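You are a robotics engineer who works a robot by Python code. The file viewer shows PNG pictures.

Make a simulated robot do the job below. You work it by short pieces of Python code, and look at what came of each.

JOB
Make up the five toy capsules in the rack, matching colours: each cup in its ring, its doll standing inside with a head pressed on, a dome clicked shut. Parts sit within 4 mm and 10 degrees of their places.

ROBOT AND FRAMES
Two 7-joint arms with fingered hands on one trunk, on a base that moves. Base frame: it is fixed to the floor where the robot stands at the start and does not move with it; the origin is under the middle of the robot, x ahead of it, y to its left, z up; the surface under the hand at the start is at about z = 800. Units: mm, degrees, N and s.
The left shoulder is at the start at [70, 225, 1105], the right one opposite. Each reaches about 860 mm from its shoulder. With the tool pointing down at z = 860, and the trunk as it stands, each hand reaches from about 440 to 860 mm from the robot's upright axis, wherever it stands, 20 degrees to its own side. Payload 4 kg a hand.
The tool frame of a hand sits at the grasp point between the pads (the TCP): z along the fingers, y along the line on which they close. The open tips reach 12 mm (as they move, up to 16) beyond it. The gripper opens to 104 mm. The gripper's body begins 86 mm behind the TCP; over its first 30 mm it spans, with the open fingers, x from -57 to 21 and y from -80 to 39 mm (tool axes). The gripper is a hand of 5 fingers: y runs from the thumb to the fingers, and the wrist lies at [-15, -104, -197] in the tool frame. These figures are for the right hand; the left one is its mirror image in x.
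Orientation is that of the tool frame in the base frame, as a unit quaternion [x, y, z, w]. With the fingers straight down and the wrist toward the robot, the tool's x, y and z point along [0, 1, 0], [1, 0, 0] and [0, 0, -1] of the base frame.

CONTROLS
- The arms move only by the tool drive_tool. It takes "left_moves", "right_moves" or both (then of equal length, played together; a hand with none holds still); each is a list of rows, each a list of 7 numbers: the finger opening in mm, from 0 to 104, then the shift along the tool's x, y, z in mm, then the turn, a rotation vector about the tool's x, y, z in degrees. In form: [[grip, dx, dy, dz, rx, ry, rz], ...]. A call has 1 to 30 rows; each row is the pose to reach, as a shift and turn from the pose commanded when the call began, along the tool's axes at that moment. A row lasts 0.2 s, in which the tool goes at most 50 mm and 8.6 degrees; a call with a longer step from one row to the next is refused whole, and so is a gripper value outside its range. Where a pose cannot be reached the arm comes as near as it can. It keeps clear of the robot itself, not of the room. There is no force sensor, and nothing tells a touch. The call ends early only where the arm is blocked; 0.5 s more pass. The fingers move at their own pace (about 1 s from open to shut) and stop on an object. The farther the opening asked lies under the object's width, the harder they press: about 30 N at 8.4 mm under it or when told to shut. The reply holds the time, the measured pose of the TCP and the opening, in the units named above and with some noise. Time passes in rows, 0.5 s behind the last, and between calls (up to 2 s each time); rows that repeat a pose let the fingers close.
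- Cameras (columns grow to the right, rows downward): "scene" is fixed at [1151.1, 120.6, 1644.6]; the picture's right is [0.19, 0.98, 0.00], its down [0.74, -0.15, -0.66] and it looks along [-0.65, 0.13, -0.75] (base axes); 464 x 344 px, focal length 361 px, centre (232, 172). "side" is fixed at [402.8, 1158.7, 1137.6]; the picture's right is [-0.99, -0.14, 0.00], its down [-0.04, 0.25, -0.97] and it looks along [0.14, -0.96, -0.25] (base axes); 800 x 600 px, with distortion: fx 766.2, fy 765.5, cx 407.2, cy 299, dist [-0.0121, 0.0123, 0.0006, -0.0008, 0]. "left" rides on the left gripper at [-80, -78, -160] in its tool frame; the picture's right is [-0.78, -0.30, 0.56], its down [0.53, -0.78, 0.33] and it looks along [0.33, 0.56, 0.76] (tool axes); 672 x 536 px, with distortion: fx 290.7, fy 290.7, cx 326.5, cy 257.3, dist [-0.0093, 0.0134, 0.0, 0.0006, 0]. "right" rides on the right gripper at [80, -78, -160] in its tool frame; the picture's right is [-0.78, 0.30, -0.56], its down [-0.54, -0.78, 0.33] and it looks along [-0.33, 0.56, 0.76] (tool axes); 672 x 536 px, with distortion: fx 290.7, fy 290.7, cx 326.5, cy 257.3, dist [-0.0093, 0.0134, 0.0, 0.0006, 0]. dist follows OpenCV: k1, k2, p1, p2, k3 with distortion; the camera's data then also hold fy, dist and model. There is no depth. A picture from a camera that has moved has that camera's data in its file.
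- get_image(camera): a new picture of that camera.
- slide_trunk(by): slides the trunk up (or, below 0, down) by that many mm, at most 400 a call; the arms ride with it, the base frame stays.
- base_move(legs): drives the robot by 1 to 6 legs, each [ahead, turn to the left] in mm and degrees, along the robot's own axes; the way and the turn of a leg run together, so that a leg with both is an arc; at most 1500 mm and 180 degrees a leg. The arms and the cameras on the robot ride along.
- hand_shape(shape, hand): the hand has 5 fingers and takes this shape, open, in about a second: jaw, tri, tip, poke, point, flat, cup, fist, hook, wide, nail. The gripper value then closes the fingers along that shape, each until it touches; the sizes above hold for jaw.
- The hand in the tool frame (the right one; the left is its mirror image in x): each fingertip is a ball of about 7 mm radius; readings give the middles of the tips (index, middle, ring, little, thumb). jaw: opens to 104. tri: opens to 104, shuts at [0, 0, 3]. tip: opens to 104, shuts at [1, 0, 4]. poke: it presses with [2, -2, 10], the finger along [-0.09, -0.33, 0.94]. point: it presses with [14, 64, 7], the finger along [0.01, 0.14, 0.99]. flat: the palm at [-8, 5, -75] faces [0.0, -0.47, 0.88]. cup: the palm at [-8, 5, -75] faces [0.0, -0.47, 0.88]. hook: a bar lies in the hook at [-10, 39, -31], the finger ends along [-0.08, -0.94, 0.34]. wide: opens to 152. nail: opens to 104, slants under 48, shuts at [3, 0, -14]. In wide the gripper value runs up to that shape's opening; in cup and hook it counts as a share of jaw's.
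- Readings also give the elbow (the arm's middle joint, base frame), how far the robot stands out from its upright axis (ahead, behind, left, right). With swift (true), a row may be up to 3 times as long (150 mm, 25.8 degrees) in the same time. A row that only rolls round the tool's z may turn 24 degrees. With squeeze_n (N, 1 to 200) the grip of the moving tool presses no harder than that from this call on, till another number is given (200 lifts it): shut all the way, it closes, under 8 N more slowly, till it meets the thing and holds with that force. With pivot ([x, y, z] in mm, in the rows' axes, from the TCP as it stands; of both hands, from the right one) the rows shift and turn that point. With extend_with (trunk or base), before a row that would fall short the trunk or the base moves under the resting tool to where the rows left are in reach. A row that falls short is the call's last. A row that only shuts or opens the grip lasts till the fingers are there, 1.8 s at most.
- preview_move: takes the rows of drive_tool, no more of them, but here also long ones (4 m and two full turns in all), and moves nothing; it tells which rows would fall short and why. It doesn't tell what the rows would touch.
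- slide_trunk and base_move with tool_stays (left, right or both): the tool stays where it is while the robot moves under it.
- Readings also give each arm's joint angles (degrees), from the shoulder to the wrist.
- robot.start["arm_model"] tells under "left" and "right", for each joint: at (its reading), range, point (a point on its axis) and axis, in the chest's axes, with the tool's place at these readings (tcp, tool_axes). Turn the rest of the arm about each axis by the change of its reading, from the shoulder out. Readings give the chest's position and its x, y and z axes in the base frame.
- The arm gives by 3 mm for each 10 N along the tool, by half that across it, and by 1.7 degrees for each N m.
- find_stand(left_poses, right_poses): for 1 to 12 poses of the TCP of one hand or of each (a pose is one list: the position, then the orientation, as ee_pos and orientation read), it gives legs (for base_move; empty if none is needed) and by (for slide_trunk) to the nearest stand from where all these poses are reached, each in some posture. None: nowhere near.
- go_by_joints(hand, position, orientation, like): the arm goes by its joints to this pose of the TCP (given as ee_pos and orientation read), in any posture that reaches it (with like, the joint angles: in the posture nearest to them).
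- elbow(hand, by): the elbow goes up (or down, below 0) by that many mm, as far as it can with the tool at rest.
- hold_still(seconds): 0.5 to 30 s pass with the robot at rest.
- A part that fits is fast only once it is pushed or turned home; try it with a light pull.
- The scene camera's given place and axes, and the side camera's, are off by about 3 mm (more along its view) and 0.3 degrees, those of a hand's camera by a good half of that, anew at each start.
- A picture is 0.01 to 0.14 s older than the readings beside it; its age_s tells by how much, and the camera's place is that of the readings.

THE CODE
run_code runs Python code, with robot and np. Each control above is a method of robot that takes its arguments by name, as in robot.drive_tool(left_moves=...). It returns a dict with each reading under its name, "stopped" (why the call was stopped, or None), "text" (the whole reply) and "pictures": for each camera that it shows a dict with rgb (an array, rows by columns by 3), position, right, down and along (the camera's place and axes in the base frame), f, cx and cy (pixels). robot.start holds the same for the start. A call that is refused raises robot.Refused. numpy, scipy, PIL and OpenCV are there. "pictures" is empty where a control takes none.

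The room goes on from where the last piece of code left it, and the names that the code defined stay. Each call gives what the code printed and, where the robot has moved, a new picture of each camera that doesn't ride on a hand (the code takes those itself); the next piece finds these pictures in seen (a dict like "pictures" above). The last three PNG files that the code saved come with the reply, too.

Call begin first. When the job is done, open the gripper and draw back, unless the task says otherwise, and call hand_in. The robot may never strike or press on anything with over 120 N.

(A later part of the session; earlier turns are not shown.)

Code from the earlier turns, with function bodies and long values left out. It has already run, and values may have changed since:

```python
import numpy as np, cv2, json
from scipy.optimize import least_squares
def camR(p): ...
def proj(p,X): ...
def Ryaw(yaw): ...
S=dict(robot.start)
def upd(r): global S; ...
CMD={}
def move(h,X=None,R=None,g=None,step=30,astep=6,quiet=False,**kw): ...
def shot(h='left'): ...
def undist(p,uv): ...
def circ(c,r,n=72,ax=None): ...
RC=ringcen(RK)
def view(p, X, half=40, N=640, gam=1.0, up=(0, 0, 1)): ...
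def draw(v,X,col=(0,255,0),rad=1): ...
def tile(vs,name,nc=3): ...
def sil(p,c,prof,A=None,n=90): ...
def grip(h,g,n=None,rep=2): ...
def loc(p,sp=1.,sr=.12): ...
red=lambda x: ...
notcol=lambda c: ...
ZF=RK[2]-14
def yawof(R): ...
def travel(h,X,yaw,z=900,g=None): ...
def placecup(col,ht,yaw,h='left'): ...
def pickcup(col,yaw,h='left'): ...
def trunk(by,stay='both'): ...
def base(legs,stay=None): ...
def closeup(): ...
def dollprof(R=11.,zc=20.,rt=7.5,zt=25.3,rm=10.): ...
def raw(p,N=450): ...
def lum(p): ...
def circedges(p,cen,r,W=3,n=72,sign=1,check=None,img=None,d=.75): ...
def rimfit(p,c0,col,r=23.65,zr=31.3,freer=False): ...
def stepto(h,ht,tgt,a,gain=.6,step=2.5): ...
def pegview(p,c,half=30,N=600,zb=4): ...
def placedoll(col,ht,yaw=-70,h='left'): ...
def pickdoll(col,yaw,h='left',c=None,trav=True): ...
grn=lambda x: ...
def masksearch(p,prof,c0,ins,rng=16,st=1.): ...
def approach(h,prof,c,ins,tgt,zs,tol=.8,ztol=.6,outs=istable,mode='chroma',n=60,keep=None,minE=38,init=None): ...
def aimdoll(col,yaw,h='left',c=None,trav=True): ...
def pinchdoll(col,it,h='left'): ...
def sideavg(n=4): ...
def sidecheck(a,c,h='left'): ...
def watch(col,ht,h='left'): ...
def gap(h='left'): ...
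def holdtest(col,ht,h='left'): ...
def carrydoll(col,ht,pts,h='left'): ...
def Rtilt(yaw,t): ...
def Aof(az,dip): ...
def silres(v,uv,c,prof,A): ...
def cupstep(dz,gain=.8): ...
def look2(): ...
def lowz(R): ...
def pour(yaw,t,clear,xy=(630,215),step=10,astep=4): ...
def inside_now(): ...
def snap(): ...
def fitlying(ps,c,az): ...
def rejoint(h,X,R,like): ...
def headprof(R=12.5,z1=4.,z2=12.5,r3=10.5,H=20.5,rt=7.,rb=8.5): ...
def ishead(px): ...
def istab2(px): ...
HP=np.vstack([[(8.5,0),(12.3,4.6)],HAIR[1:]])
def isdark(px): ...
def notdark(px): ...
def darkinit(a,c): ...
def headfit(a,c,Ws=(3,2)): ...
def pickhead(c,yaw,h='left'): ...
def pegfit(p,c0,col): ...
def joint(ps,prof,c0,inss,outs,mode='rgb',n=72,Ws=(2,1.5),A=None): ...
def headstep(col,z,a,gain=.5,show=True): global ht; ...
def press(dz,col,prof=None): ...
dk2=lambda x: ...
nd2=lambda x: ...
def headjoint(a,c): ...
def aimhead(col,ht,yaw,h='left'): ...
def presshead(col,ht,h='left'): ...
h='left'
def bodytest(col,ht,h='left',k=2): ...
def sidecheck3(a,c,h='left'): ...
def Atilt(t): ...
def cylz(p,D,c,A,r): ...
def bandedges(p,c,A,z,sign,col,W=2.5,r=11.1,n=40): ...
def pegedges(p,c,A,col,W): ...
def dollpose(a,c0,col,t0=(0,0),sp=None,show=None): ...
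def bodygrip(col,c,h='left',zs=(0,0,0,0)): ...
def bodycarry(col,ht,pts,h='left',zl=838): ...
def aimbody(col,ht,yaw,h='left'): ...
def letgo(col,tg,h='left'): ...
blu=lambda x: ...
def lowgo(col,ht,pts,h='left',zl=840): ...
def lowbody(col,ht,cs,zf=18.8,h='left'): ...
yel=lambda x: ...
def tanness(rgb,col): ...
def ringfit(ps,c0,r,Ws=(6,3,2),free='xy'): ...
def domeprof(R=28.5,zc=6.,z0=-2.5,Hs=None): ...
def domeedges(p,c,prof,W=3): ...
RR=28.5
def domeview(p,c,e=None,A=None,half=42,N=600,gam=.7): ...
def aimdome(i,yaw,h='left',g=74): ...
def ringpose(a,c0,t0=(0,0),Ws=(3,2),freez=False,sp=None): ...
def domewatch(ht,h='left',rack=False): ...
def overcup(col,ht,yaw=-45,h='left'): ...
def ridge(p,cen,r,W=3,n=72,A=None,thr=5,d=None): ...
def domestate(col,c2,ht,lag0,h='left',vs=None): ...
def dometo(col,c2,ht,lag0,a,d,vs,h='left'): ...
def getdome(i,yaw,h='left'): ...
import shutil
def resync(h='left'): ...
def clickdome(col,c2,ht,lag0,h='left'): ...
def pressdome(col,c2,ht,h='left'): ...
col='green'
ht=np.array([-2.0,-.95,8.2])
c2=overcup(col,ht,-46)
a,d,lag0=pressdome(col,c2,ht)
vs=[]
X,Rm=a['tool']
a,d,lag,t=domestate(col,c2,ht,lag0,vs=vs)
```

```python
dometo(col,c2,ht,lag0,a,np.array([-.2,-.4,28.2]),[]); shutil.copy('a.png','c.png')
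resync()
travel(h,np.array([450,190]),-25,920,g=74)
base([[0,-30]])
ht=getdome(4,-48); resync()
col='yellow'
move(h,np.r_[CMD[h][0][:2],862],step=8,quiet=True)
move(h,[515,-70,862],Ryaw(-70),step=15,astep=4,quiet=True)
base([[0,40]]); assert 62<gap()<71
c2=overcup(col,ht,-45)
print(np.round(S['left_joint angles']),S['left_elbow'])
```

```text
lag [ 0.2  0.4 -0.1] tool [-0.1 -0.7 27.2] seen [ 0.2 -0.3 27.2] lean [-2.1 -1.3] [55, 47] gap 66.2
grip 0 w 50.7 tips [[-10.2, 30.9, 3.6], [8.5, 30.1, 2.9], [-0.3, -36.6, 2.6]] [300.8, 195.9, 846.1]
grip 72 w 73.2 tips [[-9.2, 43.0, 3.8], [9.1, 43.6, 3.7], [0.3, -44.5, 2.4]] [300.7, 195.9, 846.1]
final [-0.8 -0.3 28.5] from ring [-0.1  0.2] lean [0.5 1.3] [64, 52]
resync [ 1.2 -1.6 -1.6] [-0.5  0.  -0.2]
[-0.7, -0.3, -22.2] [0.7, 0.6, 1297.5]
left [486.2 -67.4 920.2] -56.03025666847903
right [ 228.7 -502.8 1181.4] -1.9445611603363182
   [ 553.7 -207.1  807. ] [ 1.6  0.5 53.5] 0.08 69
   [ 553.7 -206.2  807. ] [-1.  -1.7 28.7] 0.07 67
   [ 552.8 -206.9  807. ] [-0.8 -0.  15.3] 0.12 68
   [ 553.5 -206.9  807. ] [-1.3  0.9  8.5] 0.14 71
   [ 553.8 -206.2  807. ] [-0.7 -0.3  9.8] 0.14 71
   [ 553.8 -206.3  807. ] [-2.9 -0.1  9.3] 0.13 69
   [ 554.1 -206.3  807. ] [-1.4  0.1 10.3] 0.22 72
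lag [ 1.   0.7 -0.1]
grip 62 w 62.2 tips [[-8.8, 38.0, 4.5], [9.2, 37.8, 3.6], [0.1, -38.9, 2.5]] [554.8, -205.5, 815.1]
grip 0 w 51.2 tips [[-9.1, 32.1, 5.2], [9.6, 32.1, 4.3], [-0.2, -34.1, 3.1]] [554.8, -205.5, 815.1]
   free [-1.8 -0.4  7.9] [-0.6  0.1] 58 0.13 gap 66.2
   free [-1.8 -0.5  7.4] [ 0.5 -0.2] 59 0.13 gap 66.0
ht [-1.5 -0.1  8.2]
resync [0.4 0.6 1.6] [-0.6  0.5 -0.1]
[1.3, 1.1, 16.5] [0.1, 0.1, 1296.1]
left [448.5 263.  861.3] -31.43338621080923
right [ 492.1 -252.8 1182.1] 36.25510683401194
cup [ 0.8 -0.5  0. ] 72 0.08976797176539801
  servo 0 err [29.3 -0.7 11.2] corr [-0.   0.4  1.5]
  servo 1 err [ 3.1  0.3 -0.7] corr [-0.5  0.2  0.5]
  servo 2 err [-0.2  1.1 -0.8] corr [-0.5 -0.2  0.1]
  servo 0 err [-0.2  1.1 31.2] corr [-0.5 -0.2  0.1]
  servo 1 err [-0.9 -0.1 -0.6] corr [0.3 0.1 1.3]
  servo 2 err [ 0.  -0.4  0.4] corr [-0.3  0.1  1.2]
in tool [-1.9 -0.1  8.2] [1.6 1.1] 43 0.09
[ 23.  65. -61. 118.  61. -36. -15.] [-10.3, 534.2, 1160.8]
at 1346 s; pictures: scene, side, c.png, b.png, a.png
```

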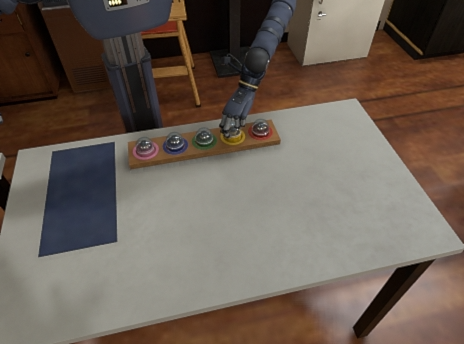

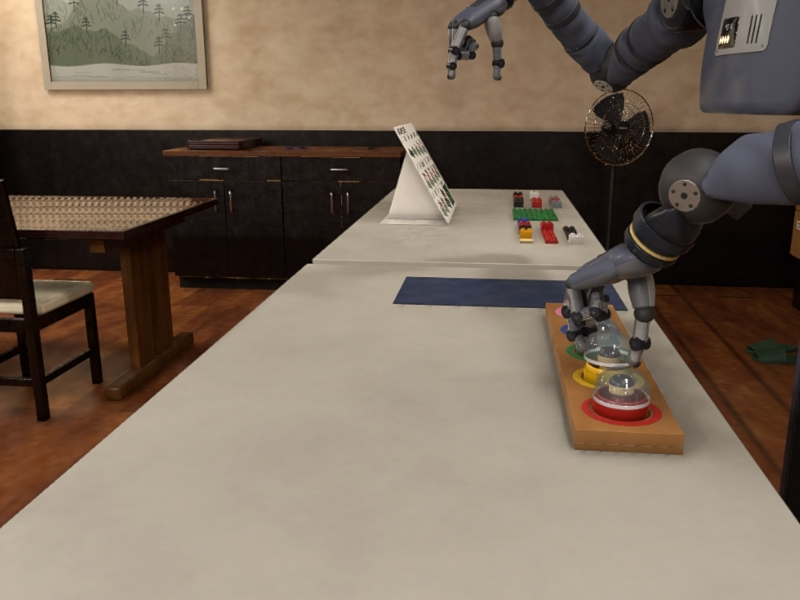

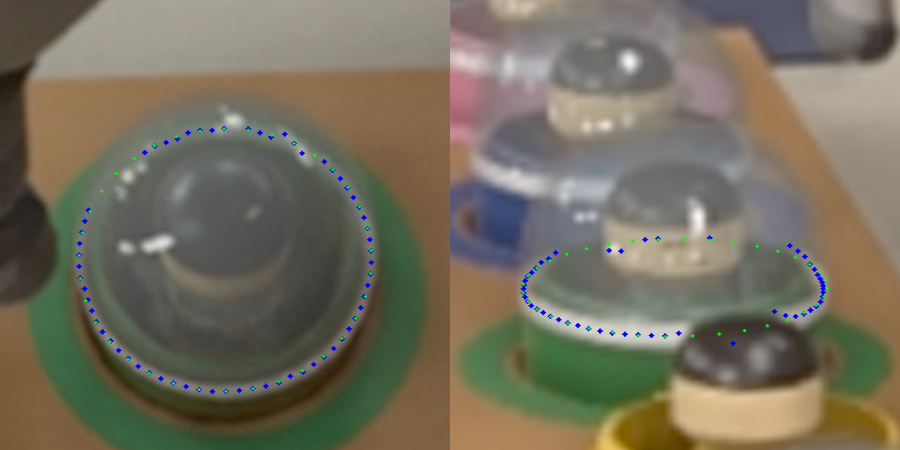

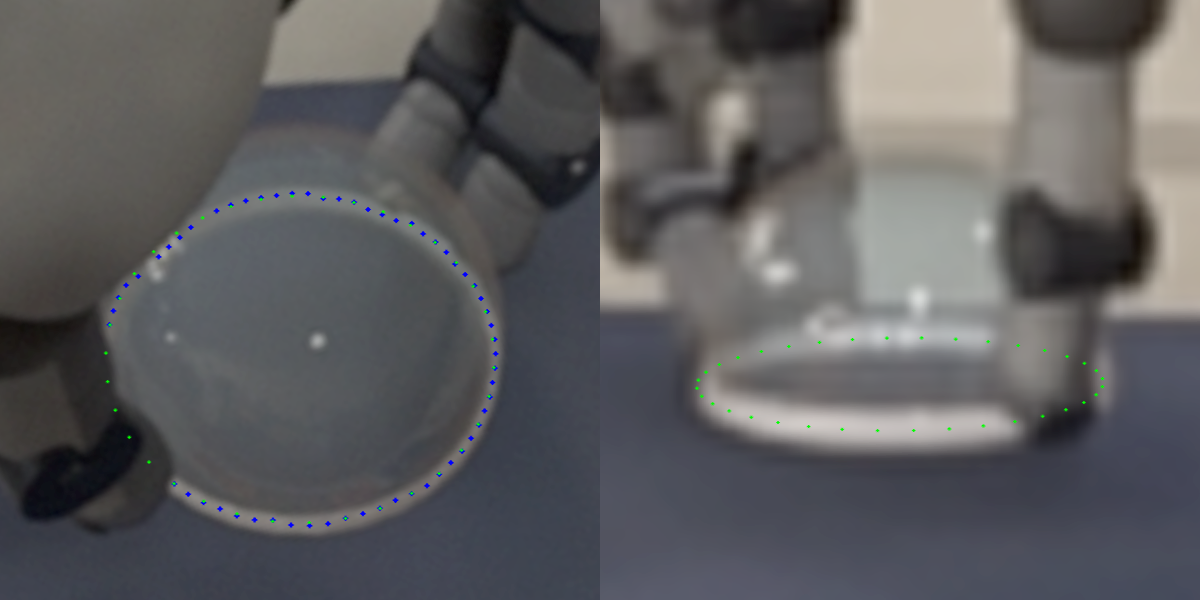

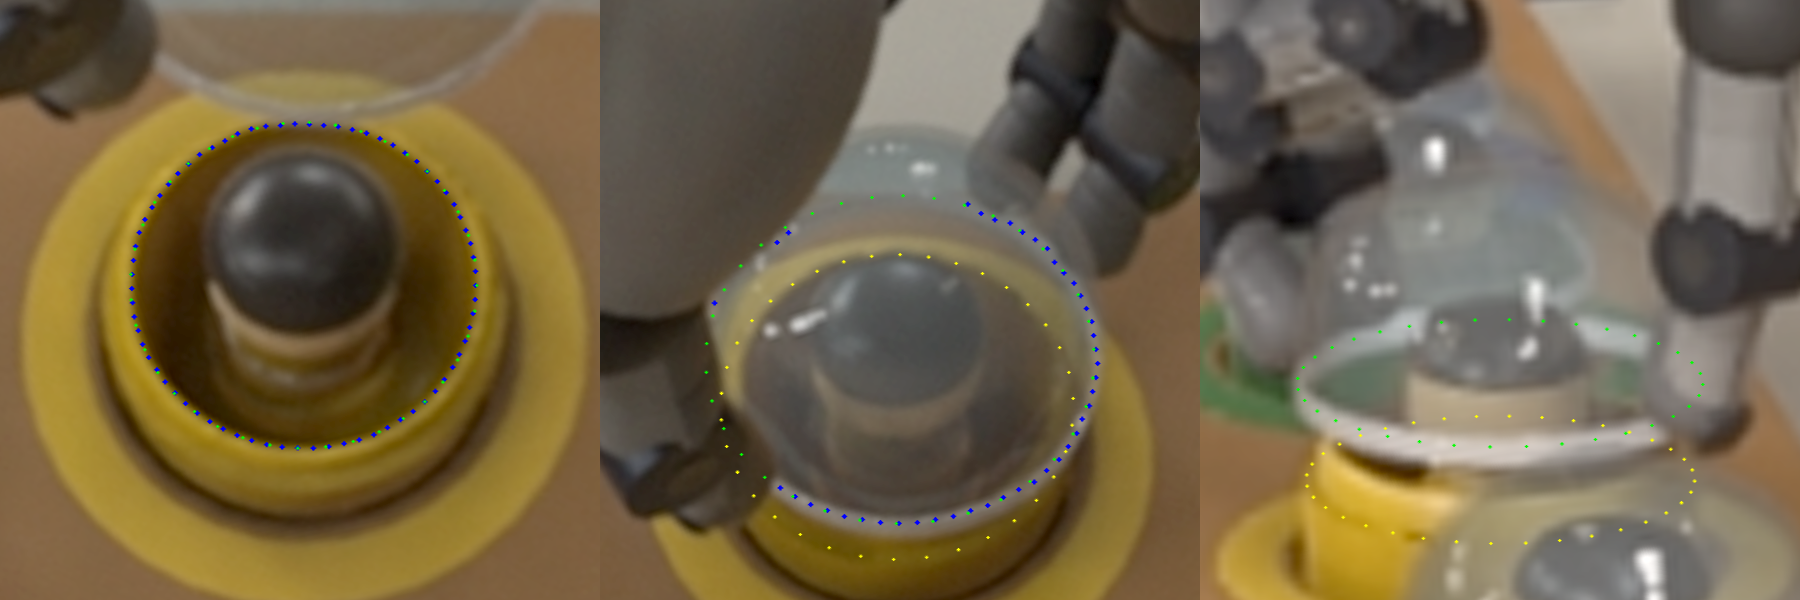

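```python
ht=np.array([-1.65,-.1,8.3])
a,d,lag0=pressdome(col,c2,ht)
```

```text
lag [ 0. -0.  0.] tool [-0.1  0.1 35. ] seen [ 0.3 -0.1 34.4] lean [-0.9 -0.2] [47, 56] gap 66.7
  lag [ 0.1  0.1 -0.3] tool [-0.1  0.  33.9] seen [ 0.2 -0.2 33.1] lean [-0.9 -0.2] [46, 57] gap 66.7
  lag [ 0.2  0.1 -1.6] tool [-0.2 -0.1 33.8] seen [ 0.1 -0.3 32.9] lean [-0.8 -0.3] [47, 59] gap 66.7
  lag [ 0.1  0.2 -1.9] tool [-0.  -0.1 32.7] seen [ 0.1 -0.3 31.9] lean [-0.5 -0.1] [45, 55] gap 66.7
  lag [-0.3  0.6 -0.8] tool [ 0.4 -0.5 30.2] seen [-0.7 -0.6 30.9] lean [3.2 2.1] [50, 46] gap 66.5
  lag [-0.6 -0.1 -1.1] tool [ 0.6  0.4 29.1] seen [ 0.4  0.2 29.1] lean [0.6 0.7] [50, 59] gap 66.5
  lag [-0.1  0.7 -2. ] tool [-0.2 -0.5 28.6] seen [-0.4 -0.6 28.7] lean [1.  1.4] [53, 57] gap 66.5
grip 0 w 46.2 tips [[-8.9, 32.6, 3.8], [8.2, 30.9, 4.3], [0.0, -33.0, 3.1]] [297.0, 293.1, 845.7]
  lag [ 0.2  0.5 -2.8] tool [-0.5 -0.3 27.9] seen [-1.  -0.7 28.6] lean [1.3 0.9] [55, 53] gap 64.2
  lag [ 0.2  0.6 -4.2] tool [-0.5 -0.4 27.8] seen [-1.1 -0.7 28.5] lean [1.2 0.9] [51, 53] gap 64.2
  lag [-0.1  0.6 -5.3] tool [-0.2 -0.4 27.4] seen [-1.2 -0.7 28.5] lean [2.7 0.7] [50, 51] gap 64.2
  lag [-0.2  1.1 -6.3] tool [-0.1 -0.9 26.9] seen [-0.9 -0.9 28.4] lean [1.7 0.6] [50, 53] gap 64.2
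  lag [-0.4  0.9 -7.7] tool [ 0.1 -0.8 26.8] seen [-0.8 -0.8 28.4] lean [1.7 0.7] [45, 53] gap 64.2
grip 0 w 47.7 tips [[-9.6, 31.7, 3.5], [9.4, 31.0, 4.8], [-0.4, -33.8, 3.2]] [297.0, 290.7, 845.7]
  lag [-0.3  1.  -1.8] tool [ 0.  -0.8 28.1] seen [-1.2 -0.7 29.2] lean [2.9 1.7] [55, 50] gap 65.5
  lag [ 0.2 -0.2 -1.2] tool [-0.5  0.4 33.7] seen [-0.5  0.5 33.6] lean [0.3 2. ] [55, 42] gap 65.9
at 1359 s; pictures: scene, side, a.png
```

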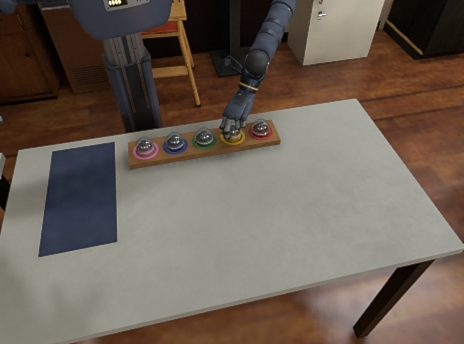

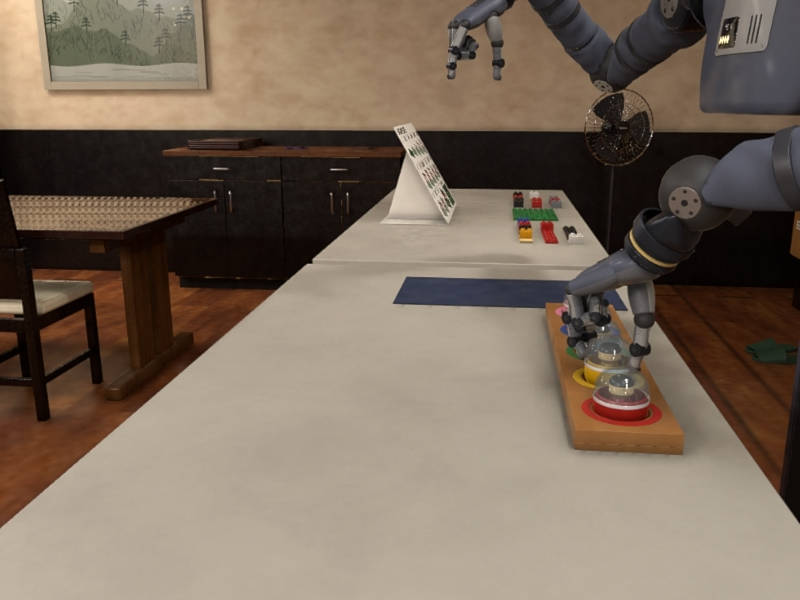

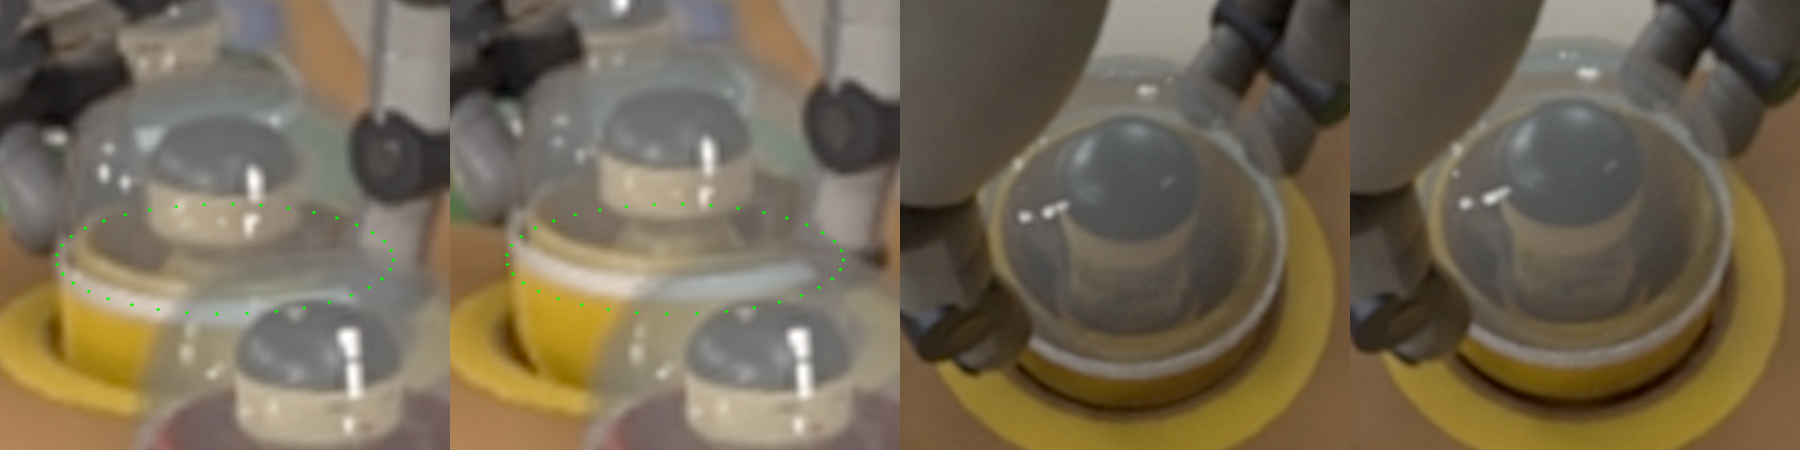

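```python
X,Rm=a['tool']; d=X+Rm@ht-c2
dometo(col,c2,ht,lag0,a,d,[]); resync()
move(h,np.r_[CMD[h][0][:2],925],step=10,quiet=True)
INS=[]
for X,yw in (([330,380,925],-45),([330,285,925],-45),([335,190,925],-45),([340,95,925],-45),([345,0,925],-45),([420,60,925],-45),([420,300,925],-45)):
    move(h,X,Ryaw(yw),step=25,quiet=True); INS.append(loc(shot(h)))
vs=[];v2=[]
for k,col in enumerate(['red','yellow','green','blue','pink']):
    c0=np.r_[RC[col][:2],ZF+28.2]
    ps=[p for p in INS if 40<proj(p,c0)[0][0]<630 and 40<proj(p,c0)[0][1]<495 and len(ridge(p,c0,RR,3))>45]
    x,EE,res=ringfit(ps,c0,RR,Ws=(3,2),free='xyz'); c,t,E,r=ringpose(INS[k],x[:3])
    print(col,'dome off ring centre',(x[:2]-RC[col][:2]).round(1),'ring height',round(x[2]-ZF,1),'lean',t.round(1),'views',len(ps),round(res,2))
    v=view(INS[k],c0+[0,0,5],42,380,.7); v2.append(view(INS[k],c0+[0,0,5],42,380,.7)); q,_,_=sil(v,np.r_[x[:2],ZF+30],HP,None,90); cv2.polylines(v['rgb'],[np.round(q*16).astype(np.int32)],True,(0,255,0),1,cv2.LINE_AA,4); draw(v,circ(x[:3],RR,36)); vs.append(v)
tile(v2+vs,'a.png',5)
```

```text
lag [ 0.1  0.2 -1.4] tool [-0.2 -0.2 27.9] seen [-0.2  0.2 28. ] lean [ 0.2 -0.4] [51, 48] gap 65.9
grip 0 w 49.6 tips [[-8.4, 31.1, 3.2], [9.1, 31.5, 4.6], [0.5, -35.3, 3.0]] [296.0, 292.2, 846.4]
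grip 72 w 72.8 tips [[-9.1, 43.3, 3.6], [9.2, 43.0, 3.5], [0.5, -44.4, 3.4]] [294.3, 291.8, 844.6]
final [-0.5  0.3 28.4] from ring [0.5 0.5] lean [-0.1  0.8] [51, 57]
resync [ 0.9 -0.2  1.1] [-0.4  0.3  0. ]
red dome off ring centre [ 1.  -0.3] ring height 28.6 lean [-0.3  0.3] views 2 0.11
yellow dome off ring centre [0.3 0.5] ring height 28.5 lean [6.2 2.6] views 4 0.13
green dome off ring centre [0.1 0.2] ring height 28.4 lean [-0.1  0.2] views 5 0.1
blue dome off ring centre [-0.7  0.3] ring height 28.4 lean [0.5 0.6] views 7 0.11
pink dome off ring centre [0.6 0.4] ring height 28.3 lean [-3.3 -0.7] views 5 0.1
at 1377 s; pictures: scene, side, a.png
```

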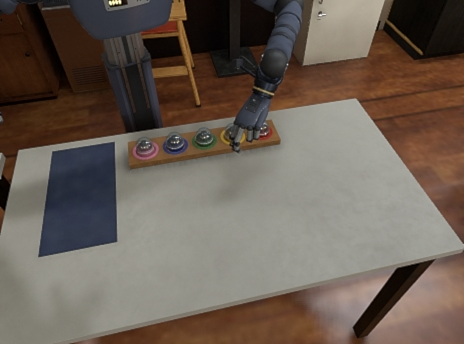

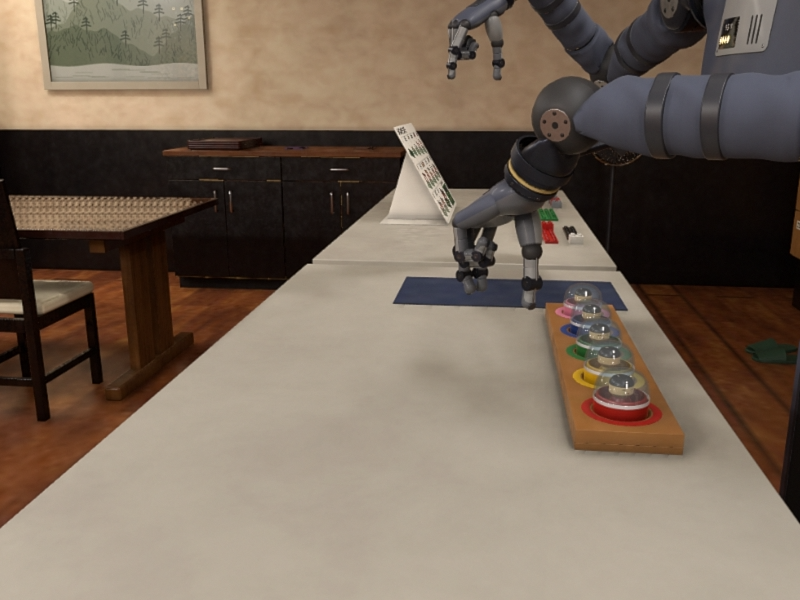

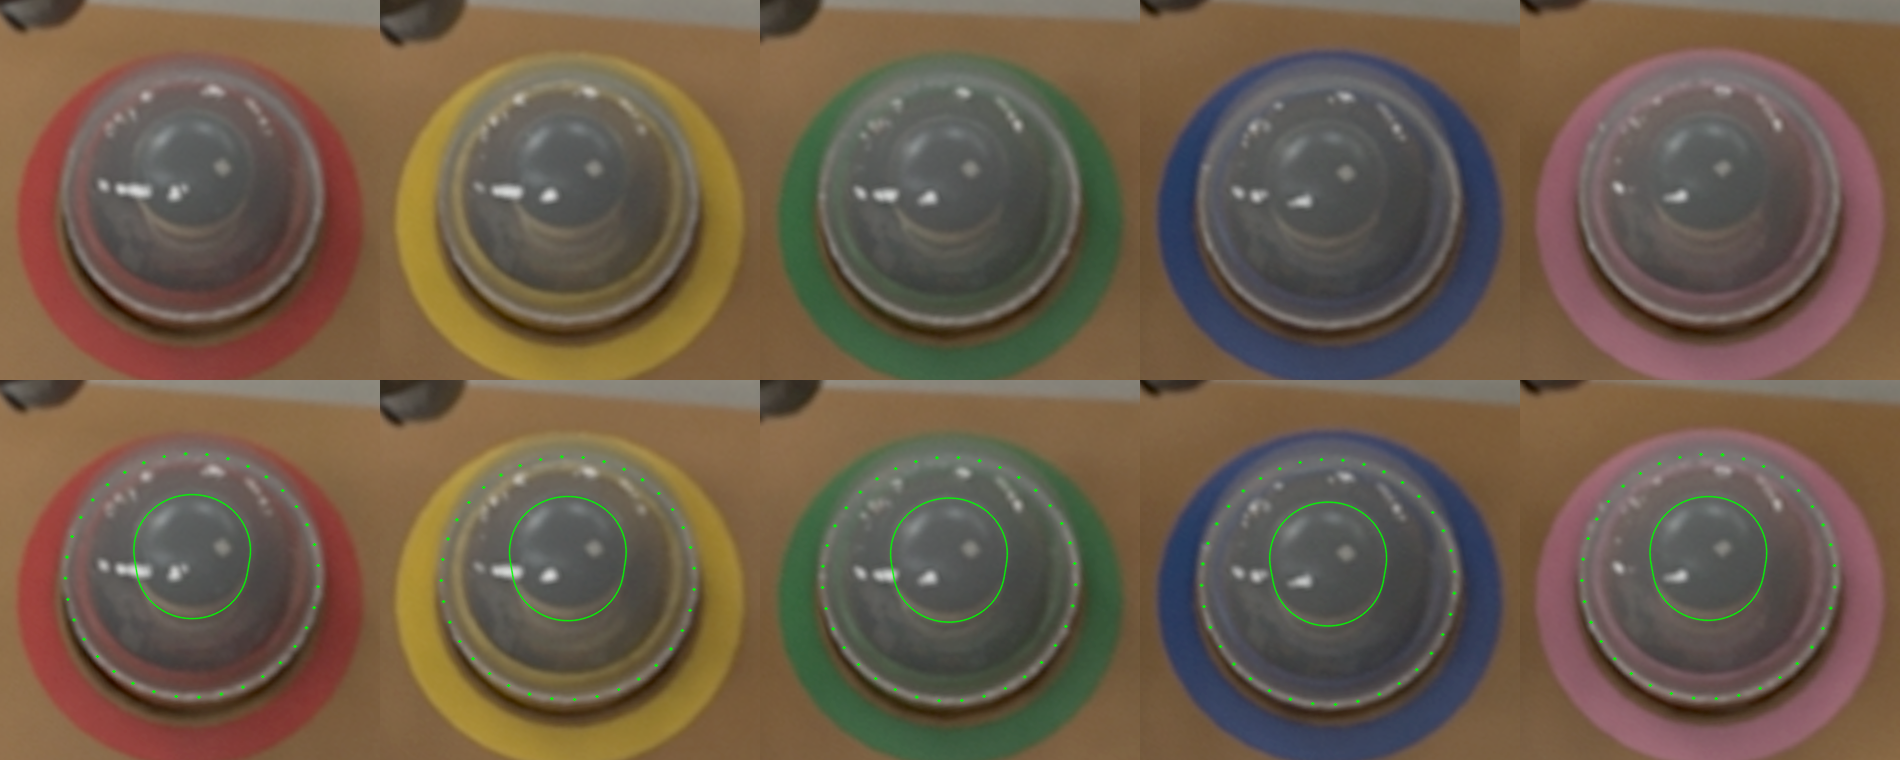

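```python
grip(h,100,20,3)
move(h,[450,320,1060],Ryaw(-10),step=25,quiet=True)
upd(robot.hold_still(seconds=3))
sp=sideavg(8); sp['cam']='side'
for k,col in enumerate(['red','yellow','green','blue','pink']):
    c0=np.r_[RC[col][:2],ZF+28.4]
    ps=[p for p in INS if 40<proj(p,c0)[0][0]<630 and 40<proj(p,c0)[0][1]<495 and len(ridge(p,c0,RR,3))>45]
    x=ringfit(ps,c0,RR,Ws=(3,2),free='xyz')[0]; ps=ps+[sp]
    DD=[undist(p,ridge(p,x[:3],RR,2)) for p in ps]
    def f(y):
        A=Atilt(y[3:]-50); r=[]
        for p,D in zip(ps,DD):
            o=(p['position']-y[:3])@A; v=(D@camR(p))@A; v=v/np.linalg.norm(v,axis=1)[:,None]; Q=o[:2]+(-o[2]/v[:,2:3])*v[:,:2]; rr=np.linalg.norm(Q,axis=1)
            r.append((rr-RR)/np.sqrt(1+((Q*v[:,:2]).sum(1)/rr/v[:,2])**2))
        return np.concatenate(r)
    s=least_squares(f,np.r_[x[:3],50,50],loss='cauchy',f_scale=.25,diff_step=1e-6); print(col,(s.x[:2]-RC[col][:2]).round(1),round(s.x[2]-ZF,1),'lean',(s.x[3:]-50).round(1),len(ps))
tile([view(sp,np.r_[RC['green'][:2]+[0,40],840],105,900,.8),view(INS[5],np.r_[RC['blue'][:2],840],150,900,.8)],'a.png',2)
print(S['left_ee_pos'],S['left_width'],S['right_ee_pos'],S['right_width'])
```

```text
grip 100 w 95.6 tips [[-9.4, 56.6, 3.3], [9.2, 56.9, 3.4], [1.1, -57.1, 1.9]] [422.2, 301.8, 924.5]
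red [ 1.  -0.3] 28.3 lean [0.  0.4] 3
yellow [0.4 0.5] 28.4 lean [0.1 0.5] 5
green [0.1 0.2] 28.3 lean [-0.   0.6] 6
blue [-0.7  0.3] 28.4 lean [-0.1  0.9] 8
pink [0.6 0.4] 28.4 lean [0.1 0.8] 6
[450.1, 321.7, 1062.1] 95.6 [491.1, -252.6, 1182.1] 77.7
at 1387 s; pictures: scene, side, a.png
```

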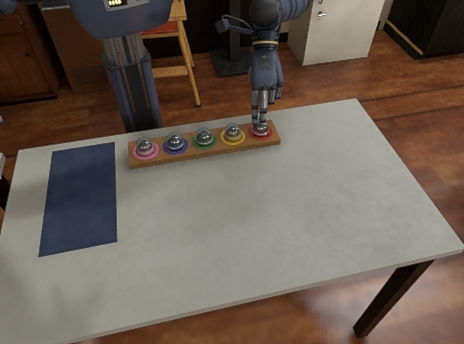

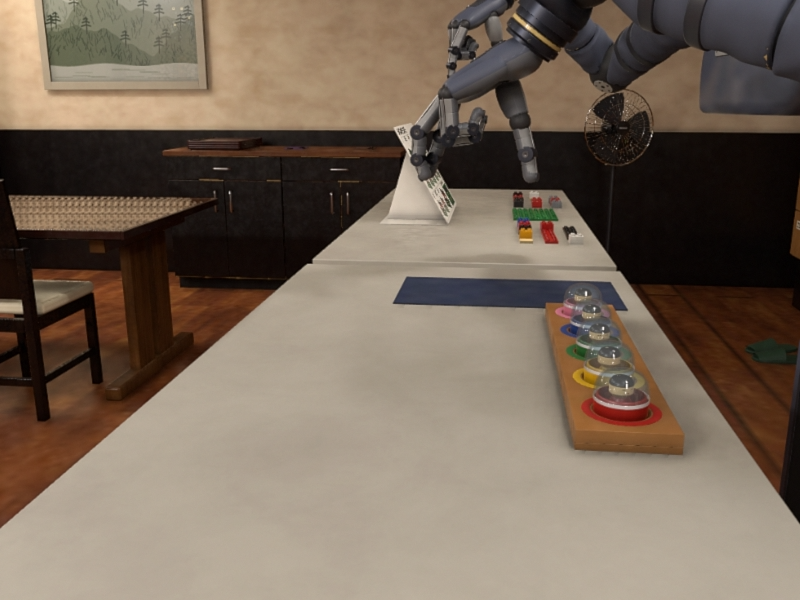

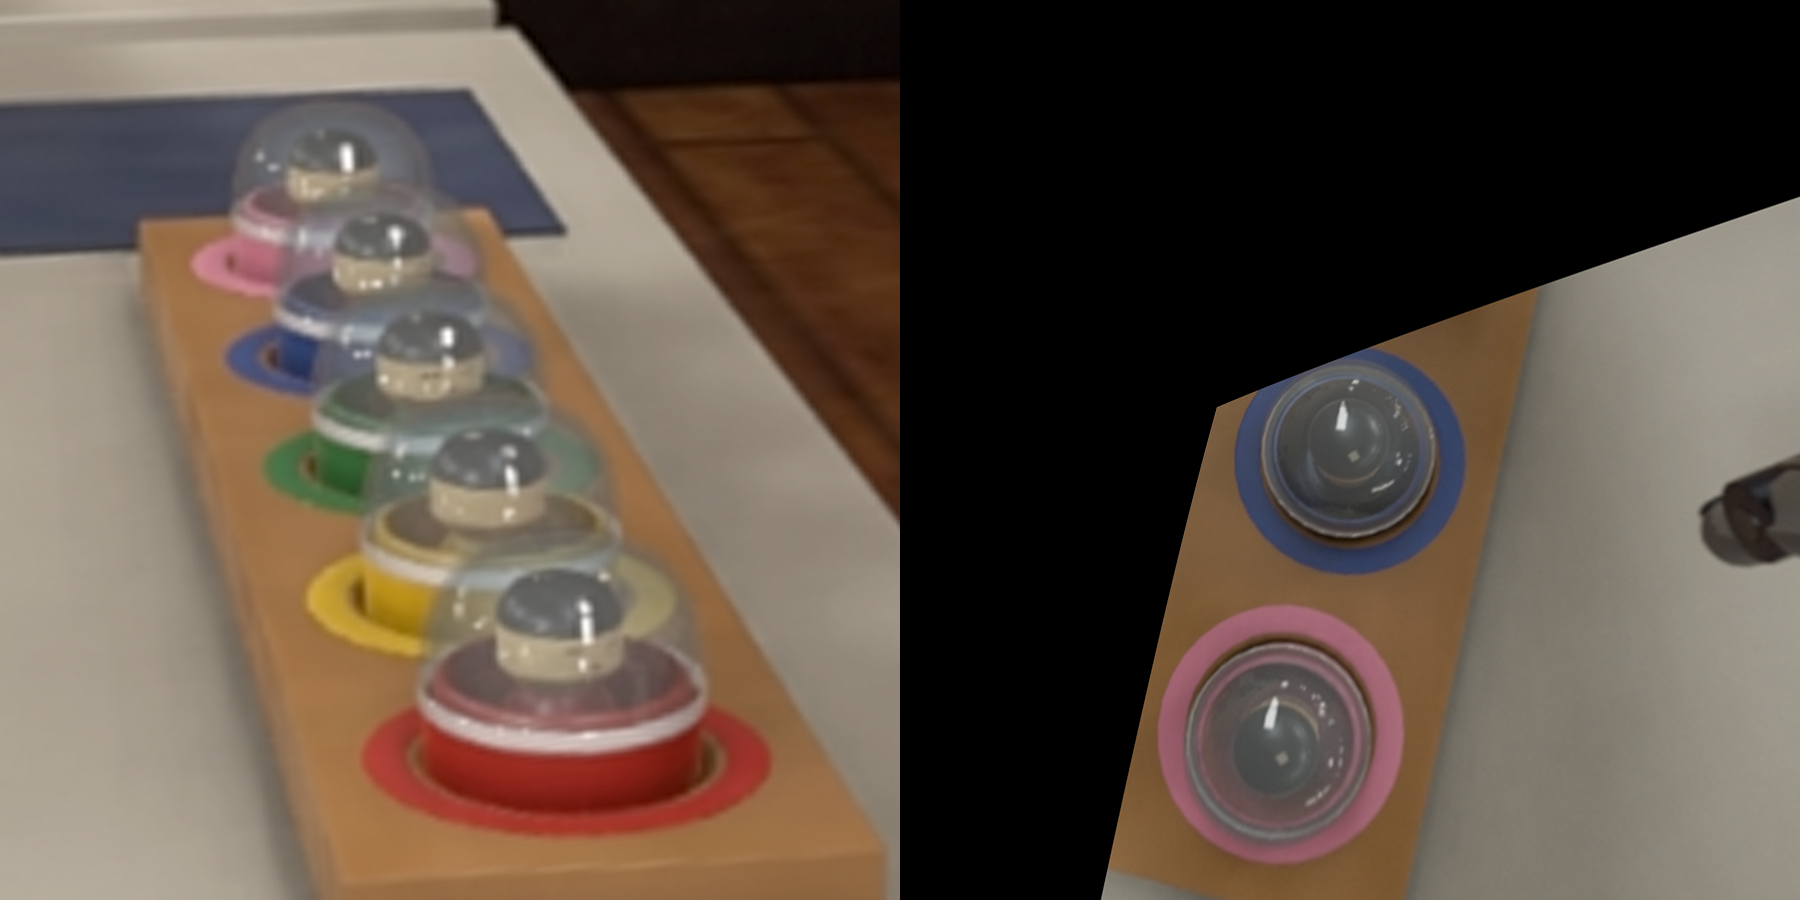

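Request:
hand_in()

```text
Handed in.
```

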